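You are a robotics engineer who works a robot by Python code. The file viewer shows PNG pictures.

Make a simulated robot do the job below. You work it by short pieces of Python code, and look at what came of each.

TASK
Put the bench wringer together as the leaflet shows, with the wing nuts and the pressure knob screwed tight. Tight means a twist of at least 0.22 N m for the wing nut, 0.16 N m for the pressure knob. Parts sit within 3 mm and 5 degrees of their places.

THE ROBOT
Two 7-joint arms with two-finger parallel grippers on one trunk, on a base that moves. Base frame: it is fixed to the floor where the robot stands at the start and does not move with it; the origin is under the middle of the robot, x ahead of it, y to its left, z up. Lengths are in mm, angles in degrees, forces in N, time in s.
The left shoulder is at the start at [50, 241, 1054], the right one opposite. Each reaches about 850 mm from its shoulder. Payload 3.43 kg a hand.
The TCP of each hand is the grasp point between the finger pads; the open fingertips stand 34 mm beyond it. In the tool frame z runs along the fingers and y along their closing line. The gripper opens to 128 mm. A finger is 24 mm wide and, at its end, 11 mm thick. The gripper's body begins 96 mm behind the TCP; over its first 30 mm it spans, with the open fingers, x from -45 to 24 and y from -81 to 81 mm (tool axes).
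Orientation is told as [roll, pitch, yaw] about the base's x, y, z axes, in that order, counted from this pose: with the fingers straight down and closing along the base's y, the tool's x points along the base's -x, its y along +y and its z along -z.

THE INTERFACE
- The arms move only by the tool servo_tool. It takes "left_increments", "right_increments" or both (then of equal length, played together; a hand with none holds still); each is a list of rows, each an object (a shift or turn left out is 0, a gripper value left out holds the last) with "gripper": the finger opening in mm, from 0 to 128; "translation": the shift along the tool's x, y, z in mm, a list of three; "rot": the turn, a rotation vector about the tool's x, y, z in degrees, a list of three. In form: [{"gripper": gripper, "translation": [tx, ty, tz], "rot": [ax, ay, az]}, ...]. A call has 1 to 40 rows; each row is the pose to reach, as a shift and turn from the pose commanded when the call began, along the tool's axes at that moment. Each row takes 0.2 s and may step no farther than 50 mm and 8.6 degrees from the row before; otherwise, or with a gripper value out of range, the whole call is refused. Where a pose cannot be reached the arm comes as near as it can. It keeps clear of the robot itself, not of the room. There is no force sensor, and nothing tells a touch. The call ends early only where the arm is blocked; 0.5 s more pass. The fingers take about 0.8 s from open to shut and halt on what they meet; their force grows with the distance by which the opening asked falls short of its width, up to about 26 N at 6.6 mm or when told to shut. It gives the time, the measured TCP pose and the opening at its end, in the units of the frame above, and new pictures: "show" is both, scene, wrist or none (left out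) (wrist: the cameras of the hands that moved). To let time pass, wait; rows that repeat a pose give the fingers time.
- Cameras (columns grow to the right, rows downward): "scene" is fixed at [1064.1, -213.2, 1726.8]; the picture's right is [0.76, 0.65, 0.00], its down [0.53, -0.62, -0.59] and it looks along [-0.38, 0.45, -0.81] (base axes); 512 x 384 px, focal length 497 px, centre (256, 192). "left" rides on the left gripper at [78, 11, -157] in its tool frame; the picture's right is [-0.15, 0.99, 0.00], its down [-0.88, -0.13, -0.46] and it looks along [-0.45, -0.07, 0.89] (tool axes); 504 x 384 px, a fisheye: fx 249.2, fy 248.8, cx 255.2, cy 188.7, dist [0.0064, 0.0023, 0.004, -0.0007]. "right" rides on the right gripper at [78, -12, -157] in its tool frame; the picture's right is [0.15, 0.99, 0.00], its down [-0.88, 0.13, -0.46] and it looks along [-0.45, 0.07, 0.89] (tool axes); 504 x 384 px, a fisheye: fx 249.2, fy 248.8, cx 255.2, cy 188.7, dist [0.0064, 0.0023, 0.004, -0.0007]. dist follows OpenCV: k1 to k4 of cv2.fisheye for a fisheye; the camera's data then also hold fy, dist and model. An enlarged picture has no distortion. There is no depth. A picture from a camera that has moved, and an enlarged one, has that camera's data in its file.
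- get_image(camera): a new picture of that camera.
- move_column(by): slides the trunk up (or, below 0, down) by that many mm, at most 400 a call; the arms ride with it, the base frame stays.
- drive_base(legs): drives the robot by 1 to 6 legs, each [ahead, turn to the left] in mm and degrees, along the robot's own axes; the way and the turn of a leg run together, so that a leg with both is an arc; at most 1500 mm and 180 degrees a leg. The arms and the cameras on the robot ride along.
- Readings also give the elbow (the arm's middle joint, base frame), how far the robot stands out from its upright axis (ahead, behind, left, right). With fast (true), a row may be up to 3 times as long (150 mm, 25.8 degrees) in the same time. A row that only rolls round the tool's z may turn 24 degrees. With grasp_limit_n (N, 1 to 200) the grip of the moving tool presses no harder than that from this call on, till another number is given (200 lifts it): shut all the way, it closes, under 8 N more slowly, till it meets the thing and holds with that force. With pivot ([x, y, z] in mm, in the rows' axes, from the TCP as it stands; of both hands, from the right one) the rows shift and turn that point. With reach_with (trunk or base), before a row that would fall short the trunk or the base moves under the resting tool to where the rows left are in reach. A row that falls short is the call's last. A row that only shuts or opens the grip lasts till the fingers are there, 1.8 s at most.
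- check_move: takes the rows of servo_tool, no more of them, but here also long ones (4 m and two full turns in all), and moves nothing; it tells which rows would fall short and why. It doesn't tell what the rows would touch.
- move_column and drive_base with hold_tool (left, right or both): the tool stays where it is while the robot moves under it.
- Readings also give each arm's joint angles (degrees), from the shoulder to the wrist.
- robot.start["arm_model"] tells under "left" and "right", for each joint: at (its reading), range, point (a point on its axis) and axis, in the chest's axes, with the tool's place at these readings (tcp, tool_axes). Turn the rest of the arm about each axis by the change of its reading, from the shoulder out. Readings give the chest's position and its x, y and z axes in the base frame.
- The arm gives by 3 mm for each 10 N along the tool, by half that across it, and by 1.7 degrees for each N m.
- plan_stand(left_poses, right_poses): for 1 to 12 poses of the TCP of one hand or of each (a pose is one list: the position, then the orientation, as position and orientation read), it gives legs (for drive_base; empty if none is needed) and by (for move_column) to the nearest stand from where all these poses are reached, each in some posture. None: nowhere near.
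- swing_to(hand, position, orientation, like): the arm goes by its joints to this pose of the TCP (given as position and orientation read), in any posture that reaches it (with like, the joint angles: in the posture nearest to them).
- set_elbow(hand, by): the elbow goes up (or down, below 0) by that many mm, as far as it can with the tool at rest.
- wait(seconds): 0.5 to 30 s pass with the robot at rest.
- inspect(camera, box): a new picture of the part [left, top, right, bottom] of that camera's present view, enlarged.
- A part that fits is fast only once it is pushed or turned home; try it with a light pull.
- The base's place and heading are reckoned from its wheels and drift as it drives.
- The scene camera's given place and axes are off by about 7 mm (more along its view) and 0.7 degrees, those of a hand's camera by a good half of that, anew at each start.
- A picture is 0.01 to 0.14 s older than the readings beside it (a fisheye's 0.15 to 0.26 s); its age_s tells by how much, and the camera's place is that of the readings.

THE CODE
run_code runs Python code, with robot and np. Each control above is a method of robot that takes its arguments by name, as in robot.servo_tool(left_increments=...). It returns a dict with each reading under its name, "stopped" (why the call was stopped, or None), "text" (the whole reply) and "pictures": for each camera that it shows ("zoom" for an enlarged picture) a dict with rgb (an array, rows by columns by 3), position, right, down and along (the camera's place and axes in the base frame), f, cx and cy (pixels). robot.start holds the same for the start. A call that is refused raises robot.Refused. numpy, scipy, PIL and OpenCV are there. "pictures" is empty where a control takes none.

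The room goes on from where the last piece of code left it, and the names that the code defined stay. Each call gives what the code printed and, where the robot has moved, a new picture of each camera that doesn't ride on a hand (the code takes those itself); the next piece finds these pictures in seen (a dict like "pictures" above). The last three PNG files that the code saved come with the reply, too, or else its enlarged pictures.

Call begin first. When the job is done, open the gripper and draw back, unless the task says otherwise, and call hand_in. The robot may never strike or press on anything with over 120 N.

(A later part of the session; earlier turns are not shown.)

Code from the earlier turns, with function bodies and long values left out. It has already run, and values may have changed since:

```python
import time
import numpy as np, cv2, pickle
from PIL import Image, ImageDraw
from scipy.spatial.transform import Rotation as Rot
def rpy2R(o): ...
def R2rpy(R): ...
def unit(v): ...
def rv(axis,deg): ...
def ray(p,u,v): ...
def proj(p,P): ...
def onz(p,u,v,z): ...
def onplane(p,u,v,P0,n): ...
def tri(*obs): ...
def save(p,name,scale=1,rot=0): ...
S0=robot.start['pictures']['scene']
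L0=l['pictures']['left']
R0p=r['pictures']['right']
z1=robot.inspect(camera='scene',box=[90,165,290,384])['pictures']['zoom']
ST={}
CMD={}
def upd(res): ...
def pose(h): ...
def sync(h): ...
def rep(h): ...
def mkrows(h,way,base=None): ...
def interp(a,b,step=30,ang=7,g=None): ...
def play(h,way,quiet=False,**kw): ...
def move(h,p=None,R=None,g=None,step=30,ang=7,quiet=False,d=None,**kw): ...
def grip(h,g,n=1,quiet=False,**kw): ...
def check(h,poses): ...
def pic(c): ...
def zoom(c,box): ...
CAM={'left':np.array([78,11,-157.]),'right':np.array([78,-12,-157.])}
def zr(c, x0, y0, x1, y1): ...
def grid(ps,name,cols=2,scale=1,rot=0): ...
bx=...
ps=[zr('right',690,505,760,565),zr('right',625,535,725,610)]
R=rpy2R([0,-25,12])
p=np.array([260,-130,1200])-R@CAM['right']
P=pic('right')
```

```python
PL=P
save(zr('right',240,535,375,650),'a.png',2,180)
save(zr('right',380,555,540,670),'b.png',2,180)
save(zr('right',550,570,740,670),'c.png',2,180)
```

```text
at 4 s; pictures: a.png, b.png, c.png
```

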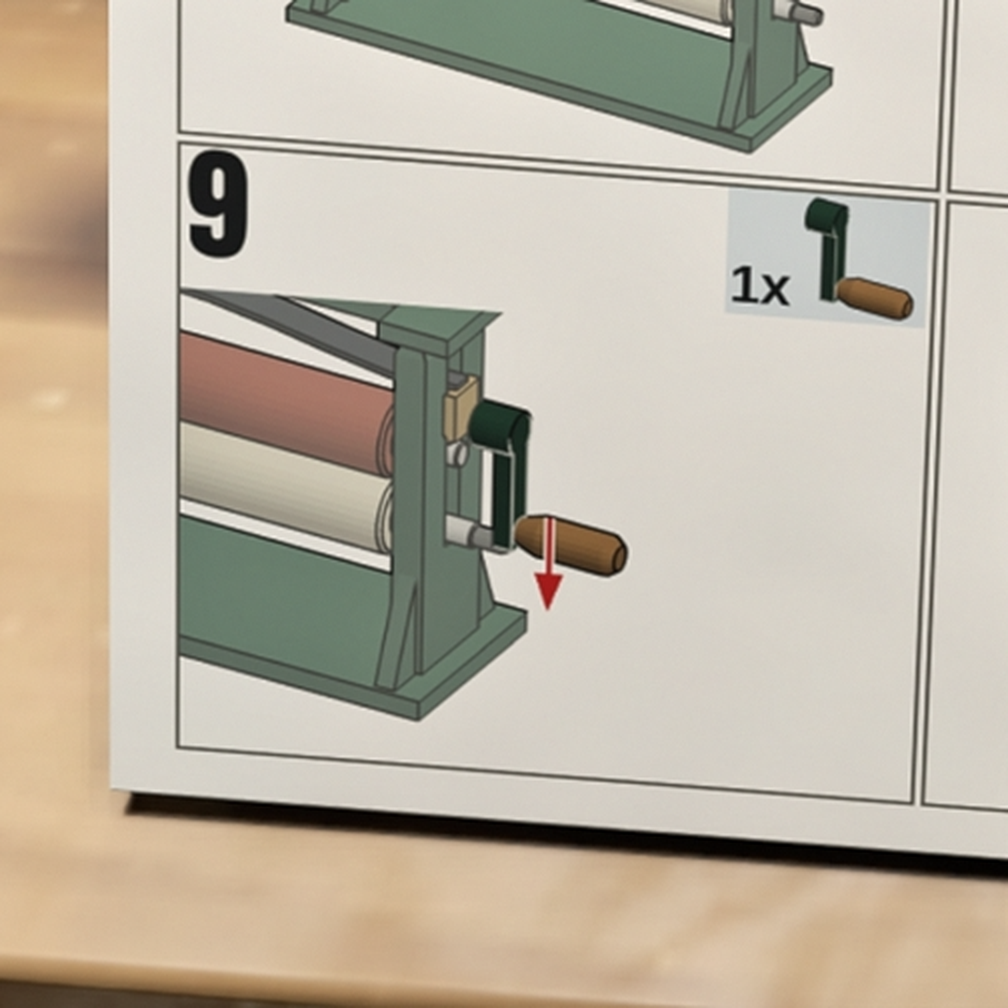

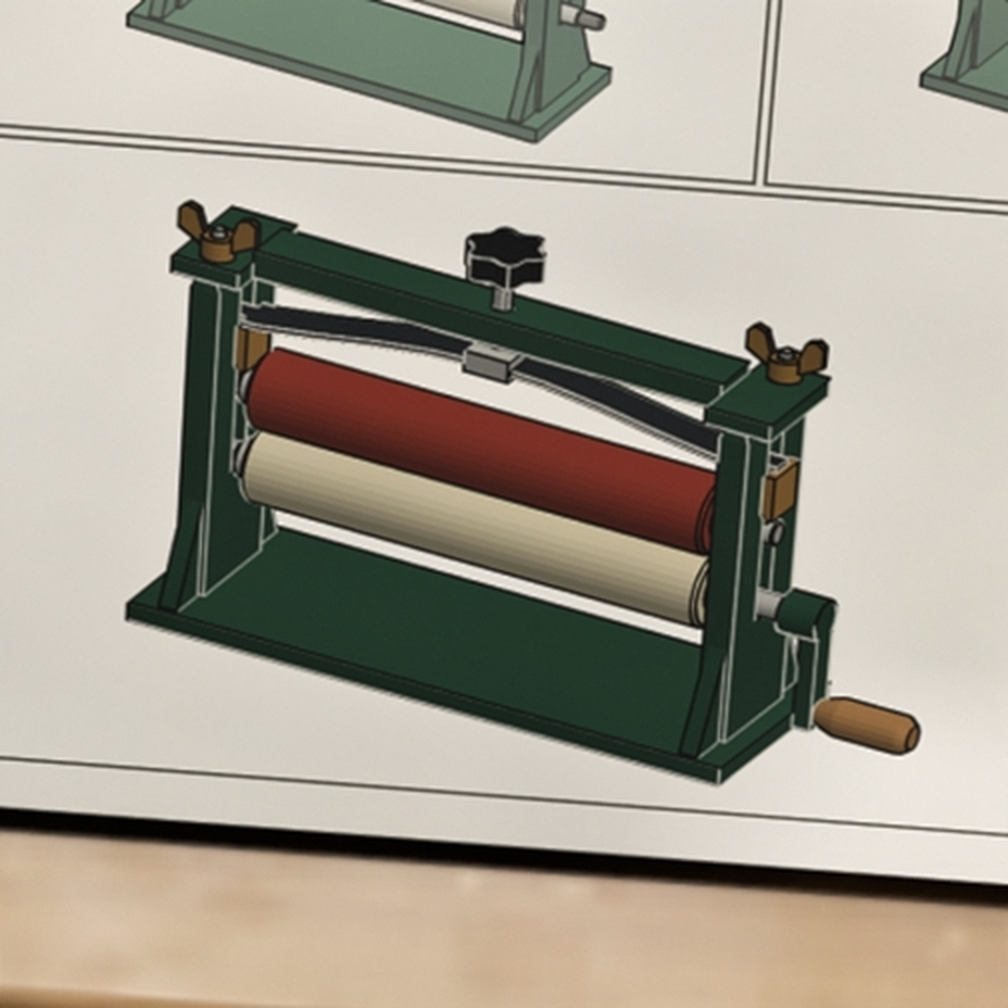

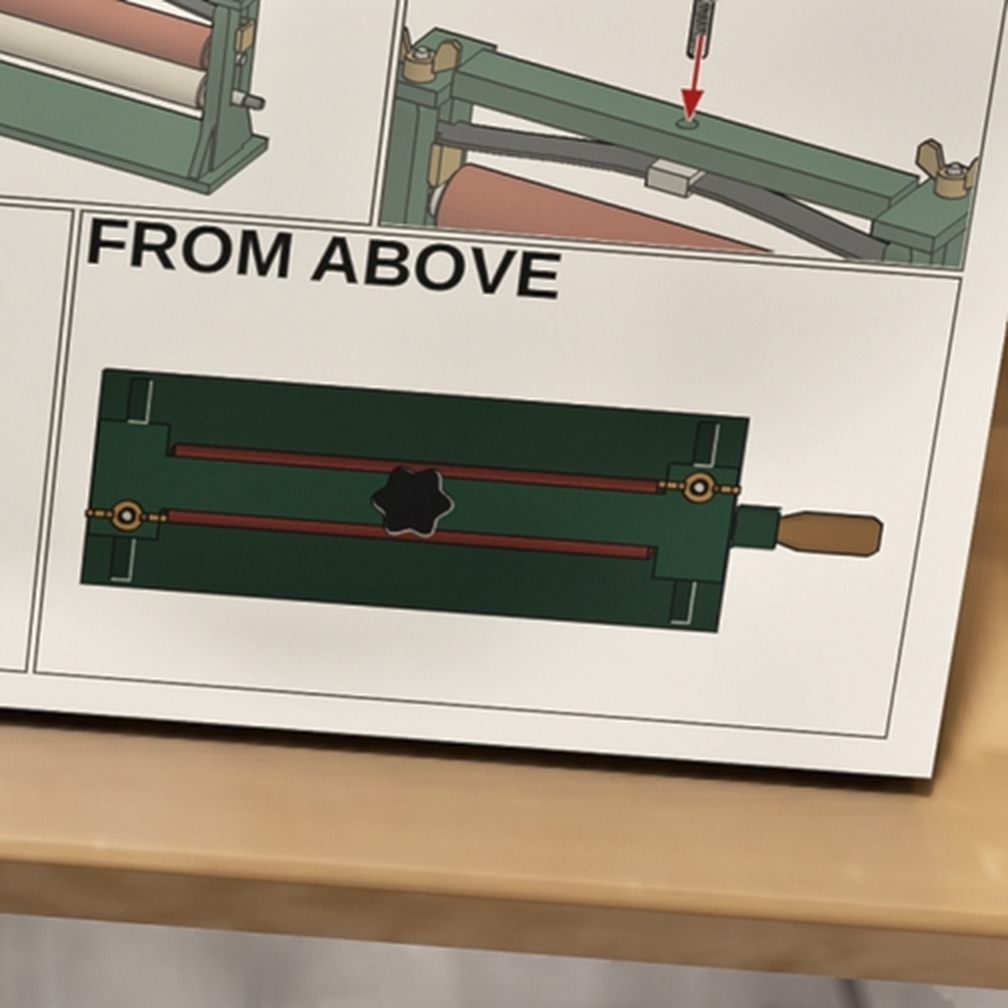

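```python
# leaflet corners
o=PL
def rr(u,v): return 504-u/2-0.5,384-v/2-0.5
print('BL',onz(o,*rr(253,633),808),'BR',onz(o,*rr(728,665),808))
print('table near edge',onz(o,*rr(975,634),805),onz(o,*rr(500,700),805),onz(o,*rr(0,562),805))
check('right',[([300,-300,1120],[0,0,40]),([260,-400,1100],[0,0,90])])
move('right',[300,-300,1120],[0,0,40])
move('right',[260,-400,1100],[0,0,90])
P=pic('right'); save(P,'r.png',2,180); PB=P
print(ST['text'])
```

```text
BL [340.83  90.57 808.  ] BR [ 458.89 -298.31  808.  ]
table near edge [ 541.58 -637.49  805.  ] [ 377.35 -118.23  805.  ] [224.75 415.81 805.  ]
right hand would fall short: row 2 (row 2: joint 6, 7 at its end (1 is at the shoulder); short by 104.0 mm and 48.0 degrees; another posture of the arm reaches the last pose; with reach_with the robot looks for a place from which the rows are in reach)
right t 5.8 pos [ 302.3 -300.8 1117.5] rpy [ 0.4 -0.2 39.7] w 128.1 err [ 2.3 -0.8 -2.5] [ 0.4  0.1 -0.3] J [158.3, 59.3, -113.1, 106.7, -46.0, 115.0, -169.0] chest z 1053.1 
!!! clock: 6.4
left_position: [273.7, 132.0, 1094.5]
left_orientation: [-0.1, 0.1, 0.0]
left_gripper_width: 128.2
left_joint angles: [118.9, 33.7, -64.0, 112.3, -47.6, 115.1, -85.7]
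left_elbow: [283.4, 399.5, 1191.8]
right_position: [299.4, -305.6, 1116.1]
right_orientation: [-0.4, -0.2, 42.7]
right_gripper_width: 128.1
right_joint angles: [157.9, 60.2, -112.1, 107.6, -46.8, 115.8, -171.7]
right_elbow: [121.7, -499.6, 1205.7]
right hand out of reach, approached as far as the arm can: row 1 (row 1: joint 6, 7 at its end (1 is at the shoulder); short by 9.0 mm and 3.0 degrees)
right joints allow a turn about the tool's z of: [350.0, 0.0]
trunk travel left (down, up): [-225.0, 176.0]
robot x, y, heading: [1.3, 3.1, 0.1]
stands out: [364.0, 280.0, 467.0, 570.0]
chest position: [0.2, 0.2, 1053.2]
chest axes: [[1.0, 0.0, 0.0], [0.0, 1.0, -0.0001], [0.0, 0.0001, 1.0]]
right t 6.4 pos [ 299.4 -305.6 1116.1] rpy [-0.4 -0.2 42.7] w 128.1 err [39.4 94.4 16.1] [  0.   -0.5 -47.3] J [157.9, 60.2, -112.1, 107.6, -46.8, 115.8, -171.7] chest z 1053.2 
Traceback (most recent call last):
  File "code9", line 9, in <module>
    move('right',[260,-400,1100],[0,0,90])
    ~~~~^^^^^^^^^^^^^^^^^^^^^^^^^^^^^^^^^^
RuntimeError: stopped
at 6 s; pictures: scene
```

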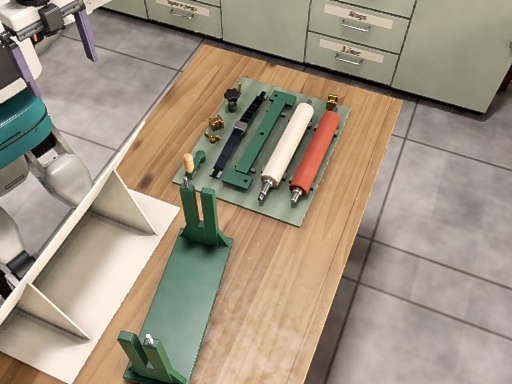

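```python
P=pic('right'); save(P,'r.png',2,180); PB=P
lib3=r'''
def ok(h,way):
    if len(way)>40: way=[way[int(i)] for i in np.linspace(0,len(way)-1,40).round()]
    r=robot.check_move(**{h+'_increments':mkrows(h,[(w[0],w[1]) for w in way])})
    if 'every row is in reach' in r['text']: return True
    print('CHECK:',r['text']); return False
def move(h,p=None,R=None,g=None,step=30,ang=7,quiet=False,d=None,chk=True,**kw):
    p=CMD[h][0] if p is None else np.array(p,float)
    if d is not None: p=p+np.array(d,float)
    R=CMD[h][1] if R is None else (rpy2R(R) if np.shape(R)==(3,) else R)
    way=interp(CMD[h],(p,R),step,ang,g)
    if chk and not ok(h,way): raise RuntimeError('not in reach, not moved')
    return play(h,way,quiet,**kw)
def wait(s=0.5): return upd(robot.wait(seconds=s))
'''
open('lib3.py','w').write(lib3); exec(lib3)
for i in range(3):
    wait(0.5); rep('right'); rep('left')
```

```text
right t 6.9 pos [ 299.4 -305.6 1116. ] rpy [-0.3 -0.1 42.6] w 128.1 err [ 0.   0.  -0.1] [ 0.   0.1 -0.1] J [157.8, 60.2, -112.1, 107.6, -46.7, 115.8, -171.7] chest z 1053.2 
left t 6.9 pos [ 273.7  131.9 1094.5] rpy [-0.1  0.1  0. ] w 128.2 err [0. 0. 0.] [0. 0. 0.] J [118.9, 33.7, -64.0, 112.3, -47.6, 115.1, -85.7] chest z 1053.2 
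right t 7.4 pos [ 299.4 -305.6 1116. ] rpy [-0.4 -0.1 42.6] w 128.1 err [ 0.   0.  -0.1] [-0.1  0.1 -0.1] J [157.8, 60.2, -112.1, 107.6, -46.7, 115.8, -171.6] chest z 1053.2 
left t 7.4 pos [ 273.7  131.9 1094.5] rpy [-0.1  0.1  0. ] w 128.2 err [0. 0. 0.] [0. 0. 0.] J [118.9, 33.7, -64.0, 112.3, -47.6, 115.1, -85.7] chest z 1053.2 
right t 7.9 pos [ 299.4 -305.6 1116. ] rpy [-0.4 -0.1 42.6] w 128.1 err [ 0.   0.  -0.1] [-0.1  0.1 -0.1] J [157.8, 60.2, -112.1, 107.6, -46.7, 115.8, -171.6] chest z 1053.2 
left t 7.9 pos [ 273.7  131.9 1094.5] rpy [-0.1  0.1  0. ] w 128.2 err [0. 0. 0.] [0. 0. 0.] J [118.9, 33.7, -64.0, 112.3, -47.6, 115.1, -85.7] chest z 1053.2
at 8 s; pictures: scene, r.png
```

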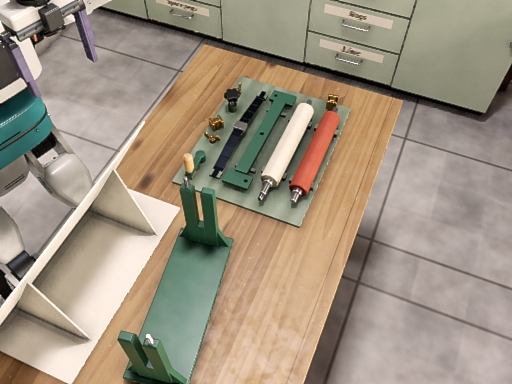

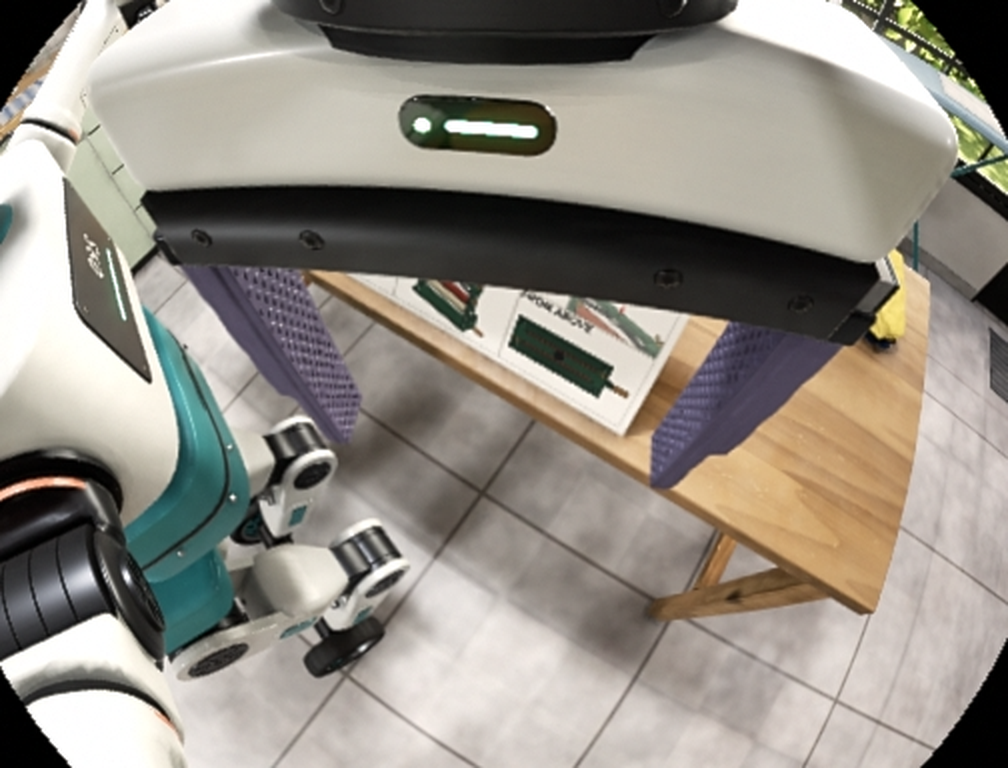

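```python
print('left knee',tri((L0,250,57),(R0p,343.5,51.5),(PB,*rr(298,440))))
print('right knee',tri((L0,175,71.5),(R0p,269,34),(PB,*rr(370,550))))
print('screw on display',tri((L0,158,18),(PB,*rr(103,340))))
print('light bar ends',tri((L0,139,46.5),(PB,*rr(127,318))),tri((L0,60,78),(PB,*rr(109,250))))
for y in (-60,0,60): print('teal silhouette',onplane(PB,*rr(247,490),[0,y,0],[0,1,0]),onplane(PB,*rr(190,350),[0,y,0],[0,1,0]))
print('table corner',tri((PB,*rr(876,610)),(PL,*rr(975,634)),(R0p,46,183.5)))
print('leaflet BR',tri((PB,*rr(625,435)),(PL,*rr(728,665))))
print('leaflet BL',tri((L0,246,157),(R0p,380,141),(PL,*rr(253,633))))
print('leaflet TL',tri((S0,144,121),(PL,*rr(232,262))))
print('table leg foot',onz(PB,*rr(655,612),0),onz(PL,*rr(183,722),0))
```

```text
left knee (array([149.5, 128.4, 408.9]), [5.1, 13.1, 11.9])
right knee (array([ 146.7, -127. ,  398.6]), [2.5, 10.7, 12.0])
screw on display (array([ 98.5,  39.7, 955. ]), [8.7, 8.7])
light bar ends (array([135. ,  19.4, 975.6]), [4.8, 4.8]) (array([ 162.5,  -18.1, 1070.6]), [4.1, 4.1])
teal silhouette [101.01 -60.   718.12] [174.91 -60.   971.12]
teal silhouette [ 72.04   0.   608.9 ] [160.48   0.   911.7 ]
teal silhouette [ 43.07  60.   499.67] [146.06  60.   852.27]
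table corner (array([ 558.1, -660.3,  788.5]), [7.4, 4.0, 3.6])
leaflet BR (array([ 469.3, -302.8,  799.1]), [5.3, 5.3])
leaflet BL (array([347.2, 100.5, 799.1]), [7.3, 3.3, 5.9])
leaflet TL (array([ 489.2,  143.7, 1062.8]), [2.2, 2.2])
table leg foot [ 580.47 -607.86    0.  ] [199.6  567.78   0.  ]
at 8 s; pictures: none, as the robot has not moved
```

```python
move('right',[300,-260,1100],[0,0,10])
r_=upd(robot.move_column(by=100)); sync('left'); sync('right'); rep('left'); rep('right')
r_=upd(robot.drive_base(legs=[[130,0]])); print(r_['text']); sync('left'); sync('right')
t=time.time(); P=pic('right'); print(time.time()-t); save(P,'r.png',2,180)
t=time.time(); z=zoom('left',[200,100,300,200]); print(time.time()-t,{k:v for k,v in z.items() if k!='rgb'},z['rgb'].shape)
P2=pic('left'); save(P2,'l.png',2,180)
```

```text
right t 9.3 pos [ 300.2 -259.3 1100.7] rpy [-0.1  0.2  9.8] w 128.1 err [0.2 0.7 0.7] [-0.1  0.2 -0.2] J [158.5, 54.4, -114.9, 111.0, -43.0, 107.8, -134.4] chest z 1053.2 
left t 11.1 pos [ 275.   133.1 1193.6] rpy [-0.1  0.1  0. ] w 128.2 err [0. 0. 0.] [0. 0. 0.] J [118.9, 33.7, -63.9, 112.2, -47.6, 115.2, -85.7] chest z 1153.4 
right t 11.1 pos [ 298.8 -259.  1200.5] rpy [ 0.1  0.3 10.1] w 128.1 err [0. 0. 0.] [0. 0. 0.] J [159.1, 54.4, -115.6, 111.1, -42.7, 107.6, -134.9] chest z 1153.4 
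clock: 12.6
left_position: [403.8, 132.3, 1194.8]
left_orientation: [-0.1, 0.1, -0.1]
left_gripper_width: 128.2
left_joint angles: [118.9, 33.7, -63.9, 112.2, -47.6, 115.3, -85.7]
left_elbow: [405.5, 400.3, 1289.1]
right_position: [425.8, -260.2, 1200.8]
right_orientation: [0.1, 0.3, 10.0]
right_gripper_width: 128.1
right_joint angles: [159.1, 54.4, -115.6, 111.1, -42.7, 107.6, -134.9]
right_elbow: [255.0, -483.1, 1332.1]
trunk travel left (down, up): [-324.0, 77.0]
robot x, y, heading: [129.2, 2.7, -0.3]
stands out: [348.0, 280.0, 466.0, 553.0]
chest position: [127.7, -0.4, 1152.5]
chest axes: [[1.0, -0.0018, -0.0005], [0.0018, 1.0, 0.0], [0.0005, 0.0, 1.0]]
1.1178278923034668
0.7004959583282471 {'position': array([ 324.9,  143.3, 1351.8]), 'right': array([ 0.15,  0.99, -0.  ]), 'down': array([ 0.88, -0.13,  0.46]), 'along': array([ 0.45, -0.07, -0.89]), 'f': 1186.5, 'cx': 278.7, 'cy': 448.7, 'age_s': 0.182} (504, 504, 3)
at 13 s; pictures: scene, r.png, l.png
```

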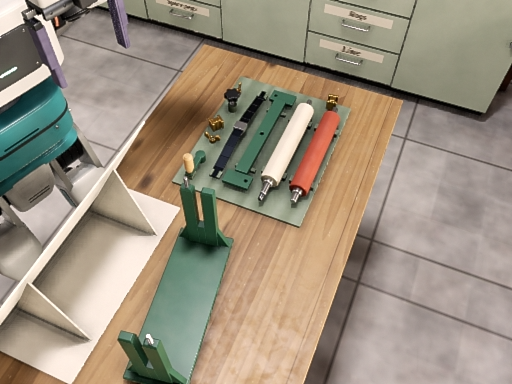

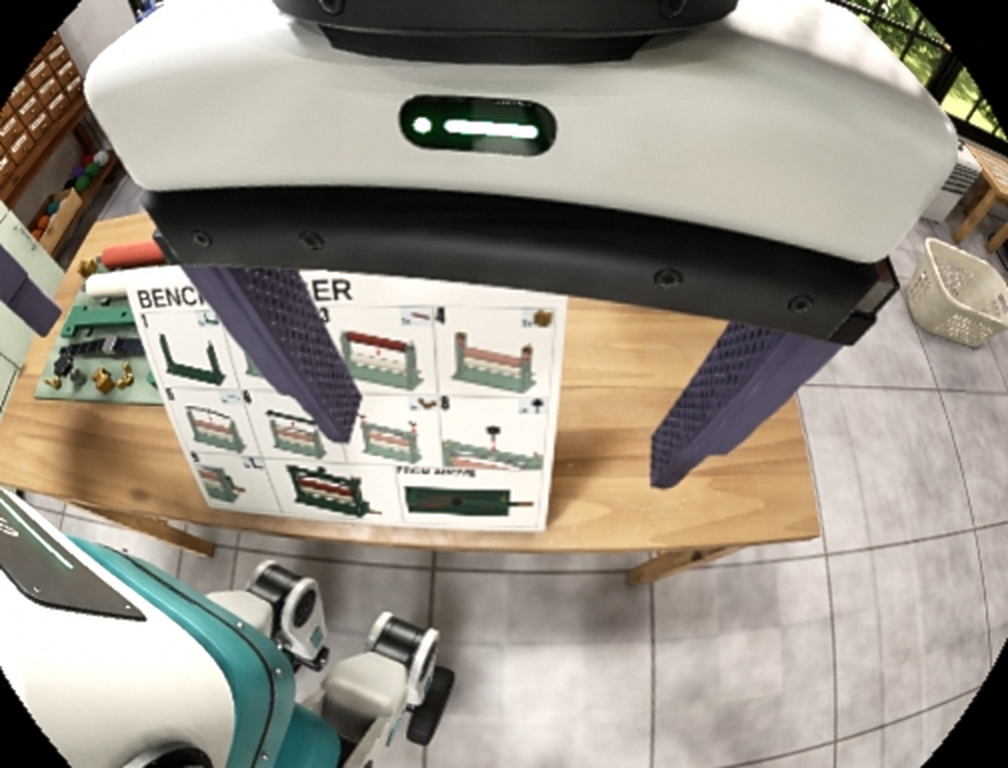

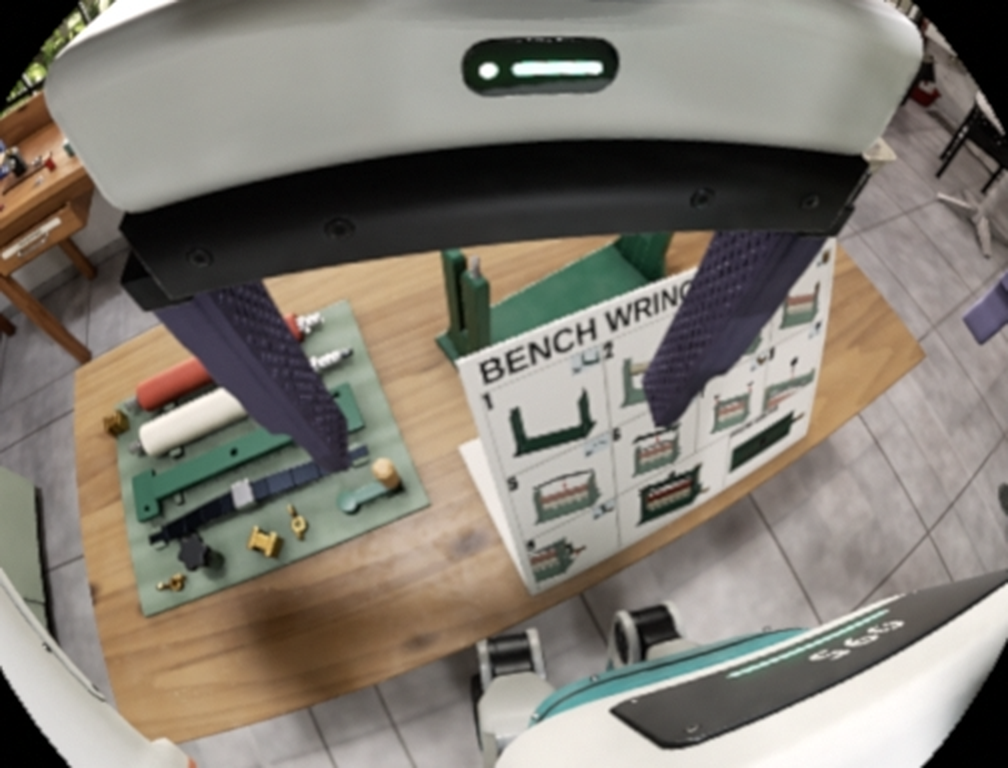

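```python
lib4=r'''
AM=robot.start['arm_model']
def fk(h,q,chest=None,axes=None):
    m=AM[h]; T=np.eye(4); pts=[]
    for i in range(7):
        a=unit(m['axis'][i]); p=np.array(m['point'][i]); Rm=Rot.from_rotvec(a*np.radians(q[i]-m['at'][i])).as_matrix()
        pts.append(T[:3,:3]@p+T[:3,3])
        Ti=np.eye(4); Ti[:3,:3]=Rm; Ti[:3,3]=p-Rm@p; T=T@Ti
    tcp=T[:3,:3]@np.array(m['tcp'])+T[:3,3]; Rt=T[:3,:3]@np.array(m['tool_axes']).T
    c=np.array(ST['chest position'] if chest is None else chest); A=np.array(ST['chest axes'] if axes is None else axes).T
    return A@tcp+c, A@Rt, np.array([A@p+c for p in pts])
TA=17.0
N=np.array([np.cos(np.radians(TA)),np.sin(np.radians(TA)),0]); U=np.array([-N[1],N[0],0]); ZZ=np.array([0,0,1.])
def nu(p): p=np.array(p,float); return np.array([p@N,p@U,p[2]])
def xy(n,u,z): return n*N+u*U+z*ZZ
'''
open('lib4.py','w').write(lib4); exec(lib4)
for h in('left','right'):
    p,R,pts=fk(h,ST[h+'_joint angles']); print(p,R2rpy(R),pose(h)[0],pts[3],ST[h+'_elbow'],np.linalg.norm(pts[3]-pts[1]),np.linalg.norm(pts[5]-pts[3]))
q=list(ST['left_joint angles'])
for a in (2,10,20,30,40,50):
    q[3]=a; pts=fk('left',q)[2]; print(a,np.linalg.norm(pts[5]-pts[1]))
for n,(u,v,z) in dict(farblock=(333,101,820),red=(314,156,850),white=(287,143,850),bar=(262,133,825),spring=(240,128,830),knob=(232,94,870),nut2=(239,87,815),block1=(216,122,825),nut1=(212,137,812),hub=(199,156,825)).items(): print(n,nu(onz(S0,u,v,z)).round())
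print('studL',tri((z1,249,24),(P2,*rr(476,260))), 'postLfar',tri((z1,288,46),(P2,*rr(452,253))))
print(nu(onz(z1,249,24,995)),nu(onz(z1,183,299,995)))
```

```text
[ 402.63  131.43 1194.04] [-0.01  0.09 -0.17] [ 403.8  132.3 1194.8] [ 408.7   397.26 1289.49] [405.5, 400.3, 1289.1] 310.550735809784 300.64273898001915
[ 426.19 -260.39 1199.31] [0.04 0.31 9.97] [ 425.8 -260.2 1200.8] [ 254.56 -483.38 1331.59] [255.0, -483.1, 1332.1] 310.6784825311611 300.6589445455828
2 610.483546671782
10 611.0511785833138
20 607.5764938641535
30 599.4790263556548
40 586.8204567882893
50 569.697213677185
farblock [762. 434. 820.]
red [785. 214. 850.]
white [713. 226. 850.]
bar [638. 253. 825.]
spring [584. 243. 830.]
knob [535. 305. 870.]
nut2 [513. 390. 815.]
block1 [519. 241. 825.]
nut1 [526. 203. 812.]
hub [530. 126. 825.]
studL (array([ 620.2,  116.1, 1023.2]), [0.5, 0.5]) postLfar (array([655.4, 134.8, 997.8]), [1.4, 1.4])
[613.65 -52.97 995.  ] [ 702.19 -337.87  995.  ]
at 13 s; pictures: none, as the robot has not moved
```

```python
r_=upd(robot.move_column(by=60))
r_=upd(robot.drive_base(legs=[[0,-12],[35,0]])); print(r_['text']); sync('left'); sync('right')
P2=pic('left'); save(P2,'l.png',2,180)
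P=pic('right'); save(P,'r.png',2,180)
```

```text
clock: 15.9
left_position: [458.5, 64.7, 1254.8]
left_orientation: [-0.1, 0.1, -11.8]
left_gripper_width: 128.2
left_joint angles: [118.8, 33.6, -63.9, 112.2, -47.7, 115.2, -85.6]
left_elbow: [517.1, 327.5, 1350.2]
right_position: [402.6, -322.3, 1260.0]
right_orientation: [0.1, 0.3, -1.6]
right_gripper_width: 128.1
right_joint angles: [159.2, 54.3, -115.6, 111.0, -42.7, 107.6, -135.0]
right_elbow: [191.2, -502.3, 1393.8]
trunk travel left (down, up): [-384.0, 17.0]
robot x, y, heading: [160.3, -9.1, -12.0]
stands out: [349.0, 280.0, 466.0, 553.0]
chest position: [162.9, -6.9, 1212.9]
chest axes: [[0.9788, -0.2047, -0.001], [0.2047, 0.9788, 0.0001], [0.001, -0.0003, 1.0]]
at 16 s; pictures: scene, l.png, r.png
```

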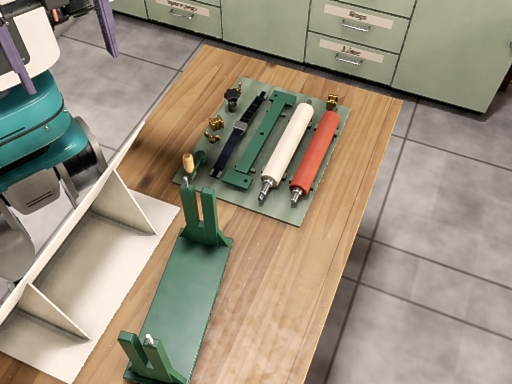

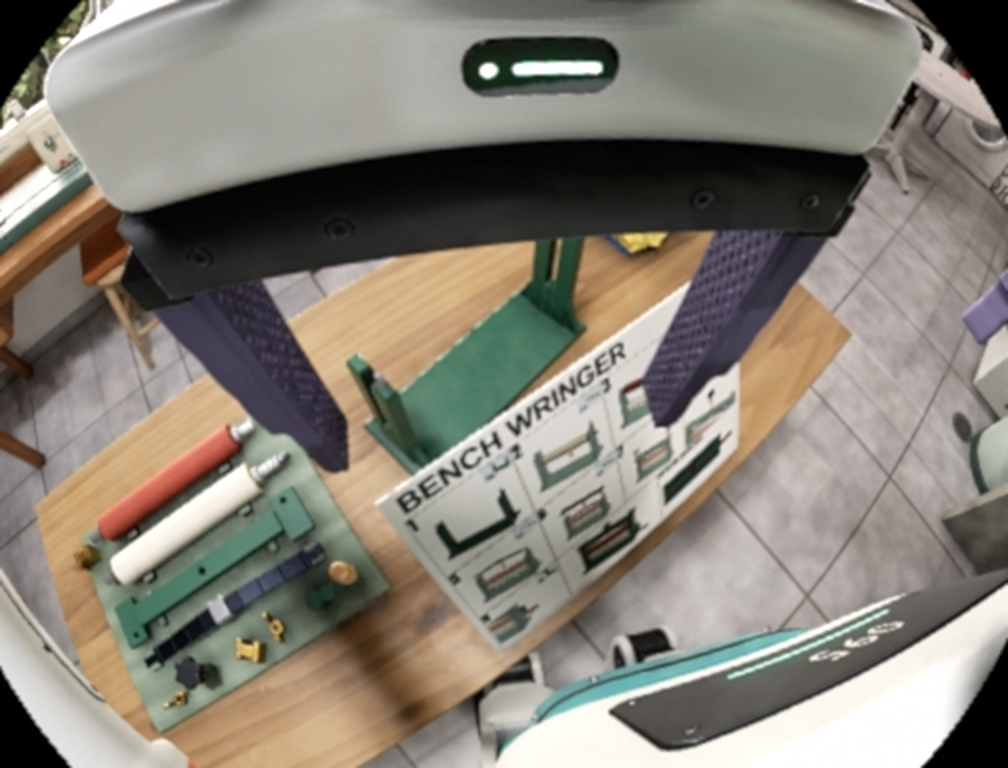

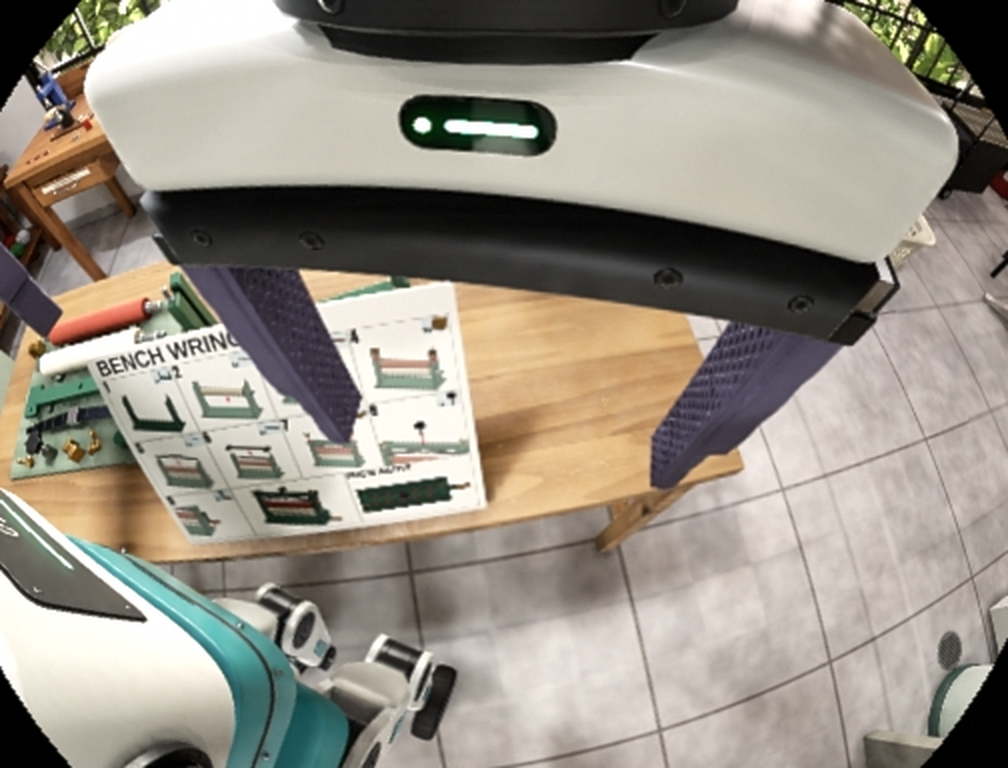

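```python
lib5=r'''
SH=[]
def shot(h,boxes=([70,10,260,250],[250,10,440,250]),full=True,tag=''):
    s=dict(h=h,tag=tag,read=pose(h),cmd=CMD[h],q=list(ST[h+'_joint angles']),chest=ST['chest position'],axes=ST['chest axes'],w=ST[h+'_gripper_width'],t=ST['clock'],pics=[])
    if full: s['full']=pic(h)
    for b in boxes: s['pics'].append(zoom(h,b))
    SH.append(s); s['i']=len(SH)-1
    return s
def RY(yaw,tx=0,ty=0):
    # yaw about vertical, then tilt about tool x / tool y
    return rpy2R([0,0,yaw])@rv([1,0,0],tx)@rv([0,1,0],ty)
def go(h,n,u,z,R=None,settle=True,**kw):
    q=kw.pop('quiet',False)
    move(h,xy(n,u,z),R,quiet=True,**kw)
    if settle: wait(0.5)
    if not q: rp(h)
def rp(h):
    p,R=pose(h); pc,Rc=CMD[h]
    print(h[0],'t',ST['clock'],'nu',nu(p).round(1),'rpy',np.array(ST[h+'_orientation']),'w',ST[h+'_gripper_width'],'err',nu(p-pc).round(1),nu(Rot.from_matrix(R@Rc.T).as_rotvec(degrees=True)).round(1),'J',np.round(ST[h+'_joint angles']).astype(int),'elb',nu(ST[h+'_elbow']).round(),'cz',ST['chest position'][2])
'''
open('lib5.py','w').write(lib5); exec(lib5)
go('left',520,150,1150,RY(17))
go('left',560,230,1020,RY(17)); s=shot('left',tag='cal')
save(s['full'],'l.png',2,180); grid(s['pics'][::-1],'a.png',2,1.5,180)
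```

```text
CHECK: left hand would fall short: row 9 (row 9: joint 1, 6 at its end (1 is at the shoulder); short by 26.0 mm and 3.0 degrees; another posture of the arm reaches the last pose; with reach_with the robot looks for a place from which the rows are in reach)
Traceback (most recent call last):
  File "code15", line 23, in <module>
    go('left',520,150,1150,RY(17))
    ~~^^^^^^^^^^^^^^^^^^^^^^^^^^^^
RuntimeError: not in reach, not moved
at 16 s; pictures: scene
```

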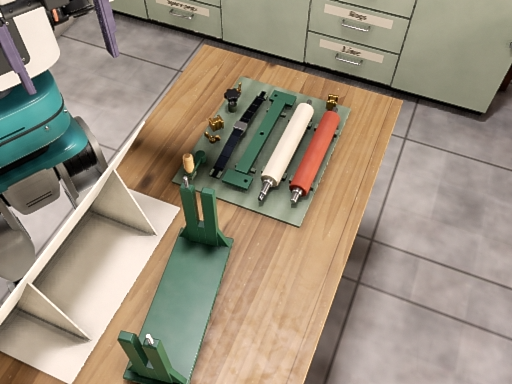

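```python
rp('left')
go('left',620,30,1160,RY(17))
go('left',620,200,1020,RY(17)); s=shot('left',tag='cal')
save(s['full'],'l.png',2,180); grid(s['pics'][::-1],'a.png',2,1.5,180)
```

```text
l t 15.9 nu [ 457.4  -72.2 1254.8] rpy [ -0.1   0.1 -11.8] w 128.2 err [0. 0. 0.] [0. 0. 0.] J [119  34 -64 112 -48 115 -86] elb [ 590.  162. 1350.] cz 1212.9
l t 18.4 nu [ 620.9   33.  1158.4] rpy [ 0.1  0.1 17. ] w 128.2 err [ 0.9  3.  -1.6] [ 0.1  0.1 -0. ] J [124  64 -94 112 -66 108 -99] elb [ 554.  306. 1297.] cz 1211.4
l t 20.9 nu [ 619.6  200.9 1019.4] rpy [ 0.2 -0.1 17.2] w 128.2 err [-0.4  0.9 -0.6] [ 0.2 -0.1  0.2] J [ 111  102  -99  125  -87  102 -127] elb [ 426.  424. 1193.] cz 1211.4
at 21 s; pictures: scene, l.png, a.png
```

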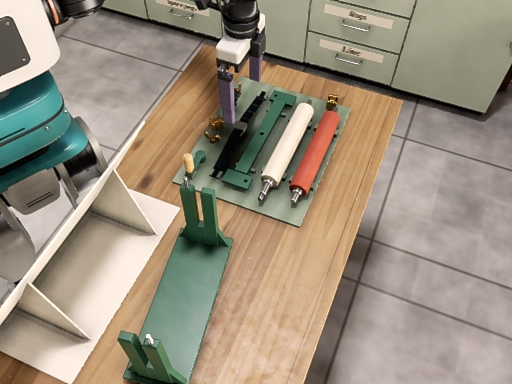

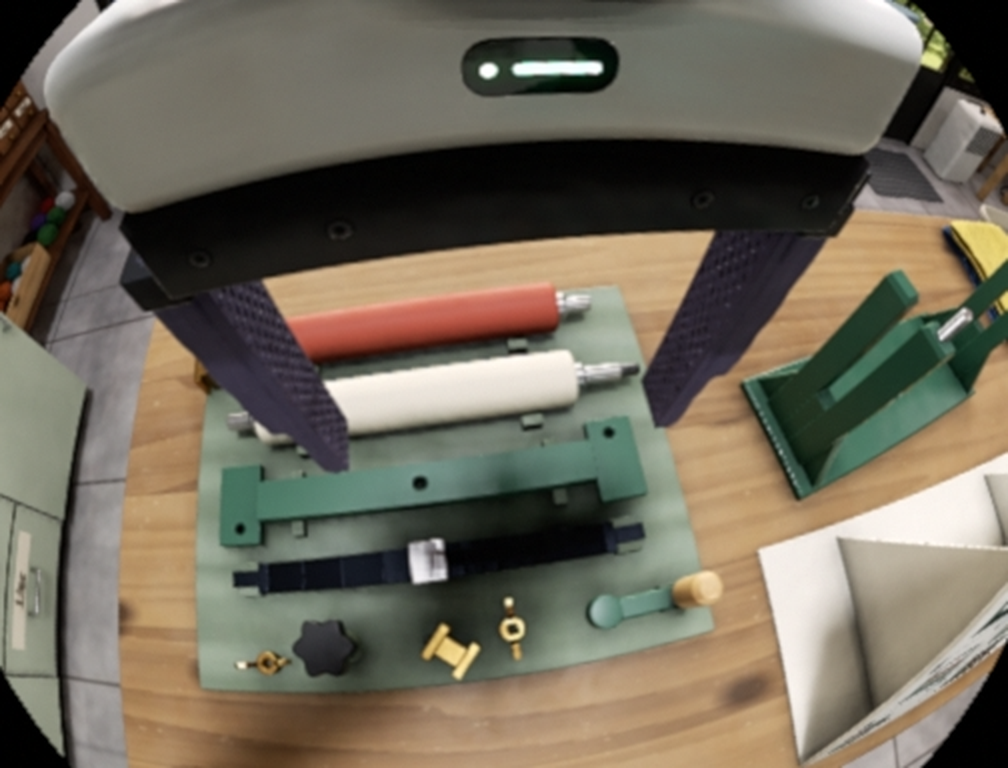

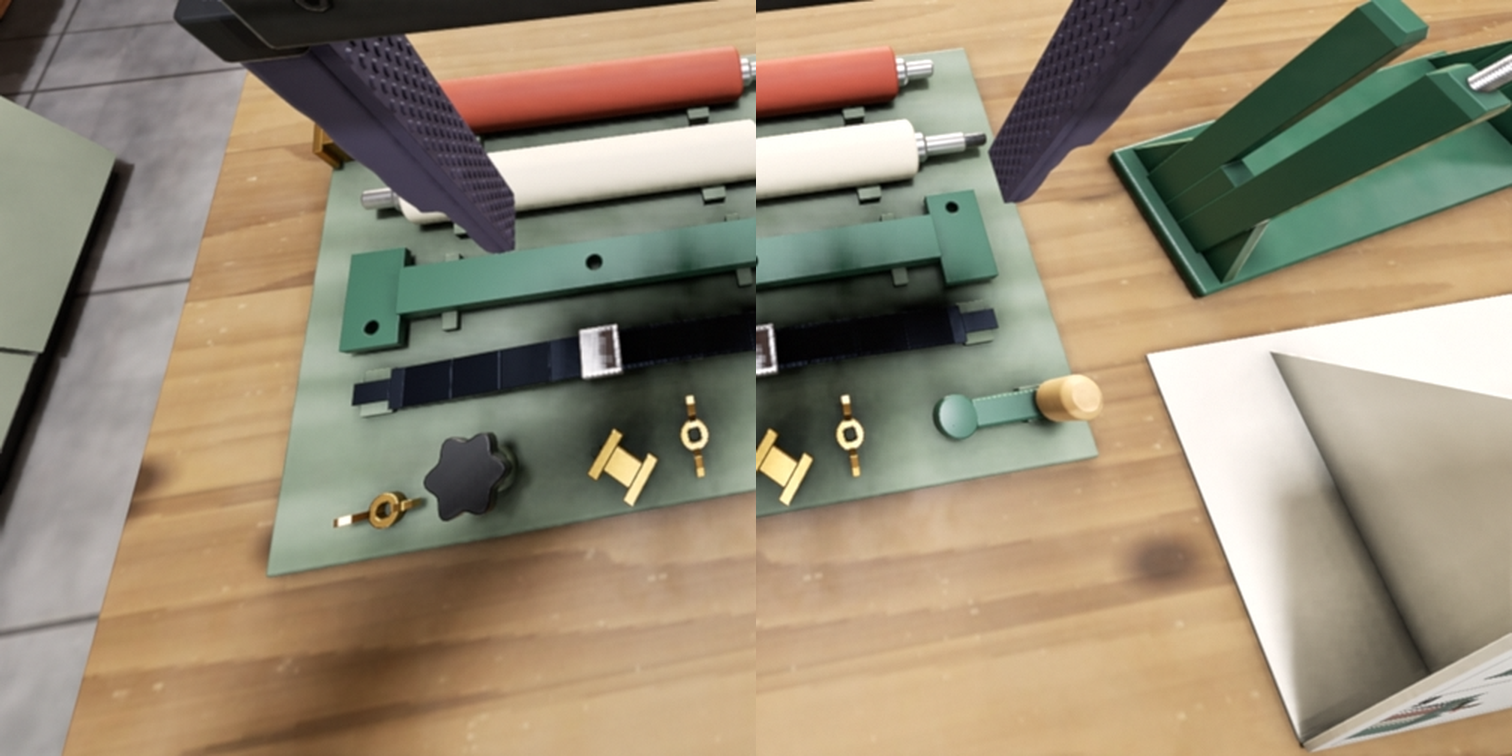

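```python
plan=[(700,300,1000,RY(17,0,0)),(720,280,1000,RY(60)),(700,250,1000,RY(107)),(660,260,1000,RY(150)),(640,250,1000,RY(197)),(640,250,1000,RY(240)),(620,250,1000,RY(197,20,0)),(620,250,1000,RY(197,-15,15)),(660,200,1000,RY(107,0,-20)),(680,200,1000,RY(107,20,15)),(680,280,1000,RY(17,-20,10))]
for n,u,z,R in plan:
    try:
        go('left',n,u,z,R); s=shot('left',tag='cal')
    except RuntimeError as e: print(e)
grid([s['full'] for s in SH],'a.png',3,1,180)
```

```text
l t 22.7 nu [700.5 300.4 999.4] rpy [ 0.2  0.1 17.1] w 128.2 err [ 0.5  0.4 -0.6] [0.2 0.1 0.1] J [ 112  101 -104  100  -93   98 -152] elb [ 431.  424. 1194.] cz 1214.4
l t 25.1 nu [719.9 282.5 999.8] rpy [-0.1  0.  60.1] w 128.2 err [-0.1  2.5 -0.2] [-0.1 -0.1  0.1] J [ 109   96 -102   97  -91   96 -107] elb [ 449.  413. 1202.] cz 1211.4
l t 27.3 nu [ 699.8  251.3 1000.2] rpy [  0.   0. 107.] w 128.2 err [-0.2  1.3  0.2] [0. 0. 0.] J [105  97 -99 104 -90  96 -53] elb [ 446.  413. 1204.] cz 1211.4
l t 29.6 nu [660.2 261.5 999.5] rpy [ -0.1   0.1 150.1] w 128.2 err [ 0.2  1.5 -0.5] [-0.  -0.1  0.1] J [102 104 -94 113 -90  98  -9] elb [ 412.  428. 1192.] cz 1207.0
l t 32.1 nu [641.5 251.  999.6] rpy [  -0.1    0.  -163. ] w 128.2 err [ 1.5  1.  -0.4] [ 0.1 -0.  -0. ] J [ 99 106 -91 118 -88  98  41] elb [ 404.  430. 1190.] cz 1202.5
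l t 34.3 nu [640.1 251.1 999.7] rpy [   0.    -0.1 -120. ] w 128.2 err [ 0.1  1.1 -0.3] [-0.1  0.1  0. ] J [102 106 -94 118 -89  98  84] elb [ 400.  431. 1189.] cz 1207.3
l t 36.6 nu [620.6 251.7 999.4] rpy [ -20.     0.1 -162.9] w 128.2 err [ 0.6  1.7 -0.6] [ 0.  -0.1  0.1] J [  95   97  -91  127 -100  110   56] elb [ 445.  417. 1206.] cz 1207.3
l t 38.7 nu [620.8 251.6 999.8] rpy [  15.6   14.5 -158.9] w 128.2 err [ 0.8  1.6 -0.2] [-0.1 -0.   0.1] J [108 127 -96 128 -88  82  32] elb [ 300.  437. 1158.] cz 1207.3
l t 42.7 nu [660.1 201.7 999.5] rpy [  0.2 -20.1 106.8] w 128.2 err [ 0.1  1.7 -0.5] [ 0.1  0.2 -0.1] J [ 94  84 -92 118 -98 110 -29] elb [ 505.  380. 1211.] cz 1208.9
l t 45.0 nu [ 680.3  200.6 1001.4] rpy [-21.   14.3 101.8] w 128.2 err [0.3 0.6 1.4] [-0.3 -0.3  0.1] J [105 114 -99 125 -93  72 -52] elb [ 361.  436. 1177.] cz 1206.0
l t 48.6 nu [ 680.7  281.1 1000.8] rpy [20.3  9.5 20.9] w 128.2 err [0.7 1.1 0.8] [0.  0.1 0.4] J [  94   88  -92  102  -97  113 -137] elb [ 487.  389. 1209.] cz 1206.0
at 49 s; pictures: scene, a.png
```

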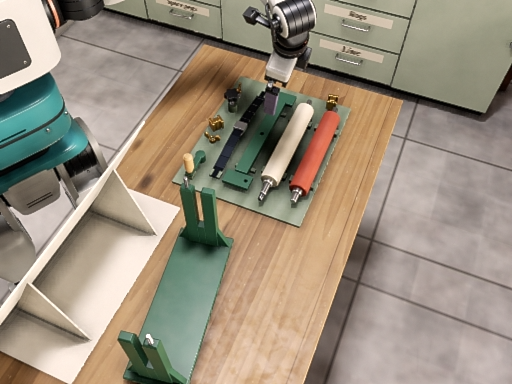

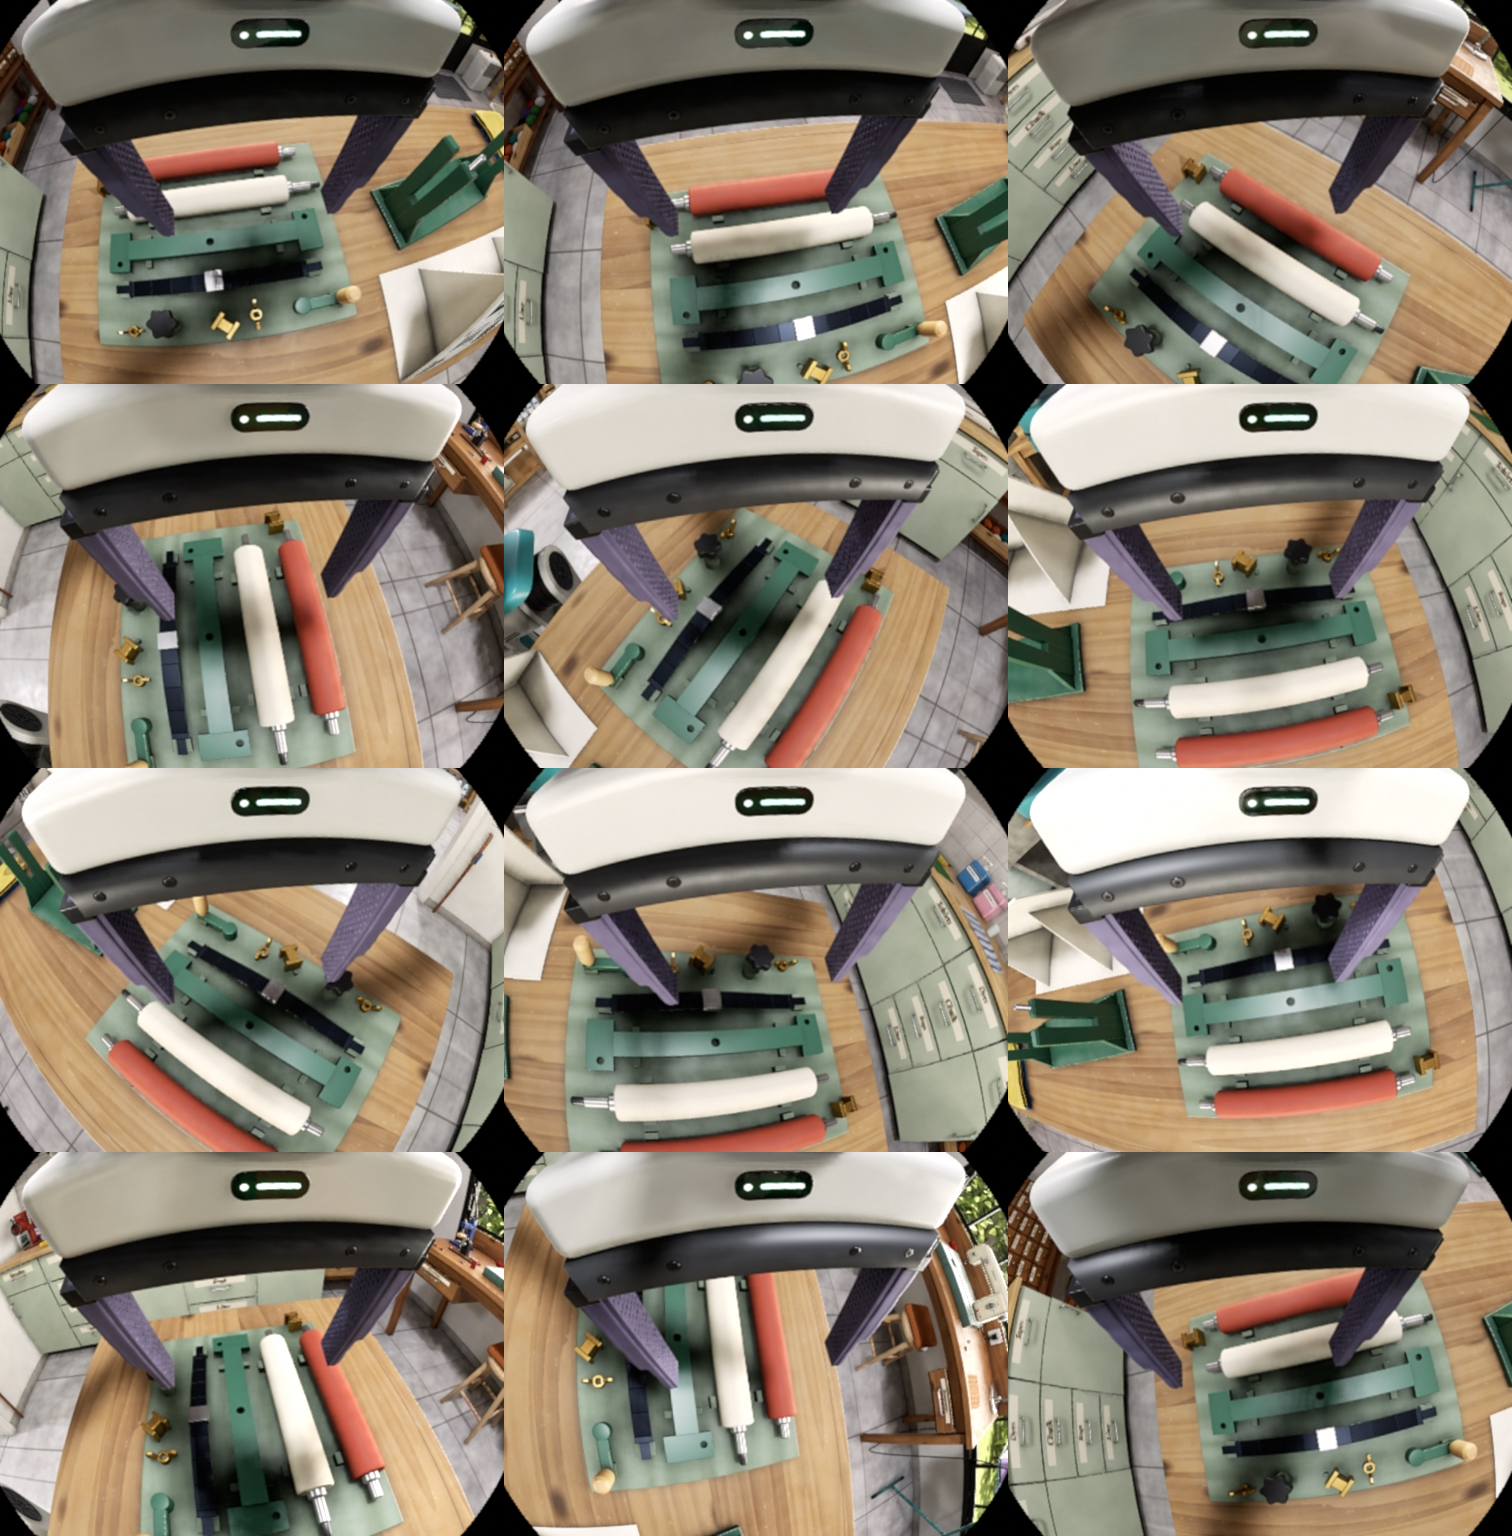

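```python
go('left',680,100,1110,RY(17))
plan=[(740,-60,1110,RY(17)),(740,-200,1110,RY(17)),(690,-150,1110,RY(107)),(690,-250,1110,RY(107)),(660,-200,1110,RY(150)),(640,-200,1110,RY(197)),(640,-50,1110,RY(197)),(660,-80,1110,RY(250)),(660,-200,1110,RY(240)),(690,-80,1110,RY(107)),(690,-120,1110,RY(20)),(690,-120,1110,RY(-30))]
for n,u,z,R in plan:
    try:
        go('left',n,u,z,R); s=shot('left',tag='cal')
    except RuntimeError as e: print(e)
grid([s['full'] for s in SH[12:]],'a.png',3,1,180)
```

```text
l t 51.2 nu [ 679.   101.1 1110.8] rpy [ 0.2  0.  17.2] w 128.2 err [-1.   1.1  0.8] [0.2 0.  0.2] J [ 105   75  -82  108  -79  110 -116] elb [ 542.  345. 1240.] cz 1212.7
l t 53.3 nu [ 741.   -59.4 1109.2] rpy [ 0.   0.  17.1] w 128.2 err [ 1.   0.6 -0.8] [ 0.  -0.   0.1] J [ 104   44  -86   81  -82  105 -113] elb [ 608.  199. 1269.] cz 1209.6
l t 55.2 nu [ 741.8 -197.3 1110.1] rpy [ 0.1 -0.1 17.1] w 128.2 err [1.8 2.7 0.1] [ 0.1 -0.1  0.1] J [ 103   19  -86   56  -84  103 -113] elb [ 609.   63. 1277.] cz 1209.6
l t 58.6 nu [ 689.4 -148.2 1109.1] rpy [ -0.1  -0.2 106.9] w 128.2 err [-0.6  1.8 -0.9] [ 0.2 -0.1 -0.1] J [104  32 -87  81 -80 102 -11] elb [ 619.  133. 1281.] cz 1215.1
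l t 60.3 nu [ 689.7 -247.5 1111. ] rpy [ -0.1  -0.1 106.9] w 128.2 err [-0.3  2.5  1. ] [ 0.1 -0.1 -0.1] J [103  13 -88  58 -82 101 -14] elb [ 599.   28. 1286.] cz 1215.1
l t 62.5 nu [ 659.9 -196.5 1110.8] rpy [  0.1   0.2 149.8] w 128.2 err [-0.1  3.5  0.8] [-0.2 -0.1 -0.2] J [105  24 -88  79 -78 100  37] elb [ 611.   93. 1284.] cz 1215.1
l t 64.7 nu [ 639.6 -198.1 1109. ] rpy [   0.1    0.2 -163.2] w 128.2 err [-0.4  1.9 -1. ] [-0.1 -0.2 -0.2] J [108  25 -92  83 -74  97  87] elb [ 611.   98. 1301.] cz 1210.0
l t 66.7 nu [ 640.1  -47.9 1108.5] rpy [   0.     0.1 -163.3] w 128.2 err [ 0.1  2.1 -1.5] [-0.  -0.1 -0.3] J [111  52 -92 107 -73 100  85] elb [ 595.  247. 1287.] cz 1210.1
l t 69.2 nu [ 659.9  -78.9 1110.5] rpy [   0.2   -0.2 -110.1] w 128.2 err [-0.1  1.1  0.5] [-0.3 -0.  -0.1] J [112  46 -95  98 -73  98 135] elb [ 600.  214. 1297.] cz 1210.1
l t 71.1 nu [ 657.9 -198.  1109.2] rpy [   0.1    0.  -120. ] w 128.2 err [-2.1  2.  -0.8] [-0.1 -0.1  0. ] J [109  24 -95  79 -73  96 127] elb [ 605.   93. 1309.] cz 1212.9
l t 75.7 nu [ 690.   -78.4 1110.4] rpy [  0.2   0.1 107.1] w 128.2 err [0.  1.6 0.4] [-0.1  0.2  0.1] J [104  44 -85  92 -79 104 -12] elb [ 609.  200. 1271.] cz 1213.9
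l t 79.3 nu [ 691.9 -119.3 1109.7] rpy [ 0.1  0.3 20.1] w 128.2 err [ 1.9  0.7 -0.3] [0.1 0.3 0.1] J [101  37 -82  86 -82 105 -98] elb [ 614.  160. 1265.] cz 1214.2
l t 81.7 nu [ 691.9 -119.  1109.9] rpy [ -0.2   0.  -30.1] w 128.2 err [ 1.9  1.  -0.1] [-0.1  0.1 -0.1] J [ 102   37  -84   86  -81  104 -148] elb [ 621.  161. 1268.] cz 1213.9
at 82 s; pictures: scene, a.png
```

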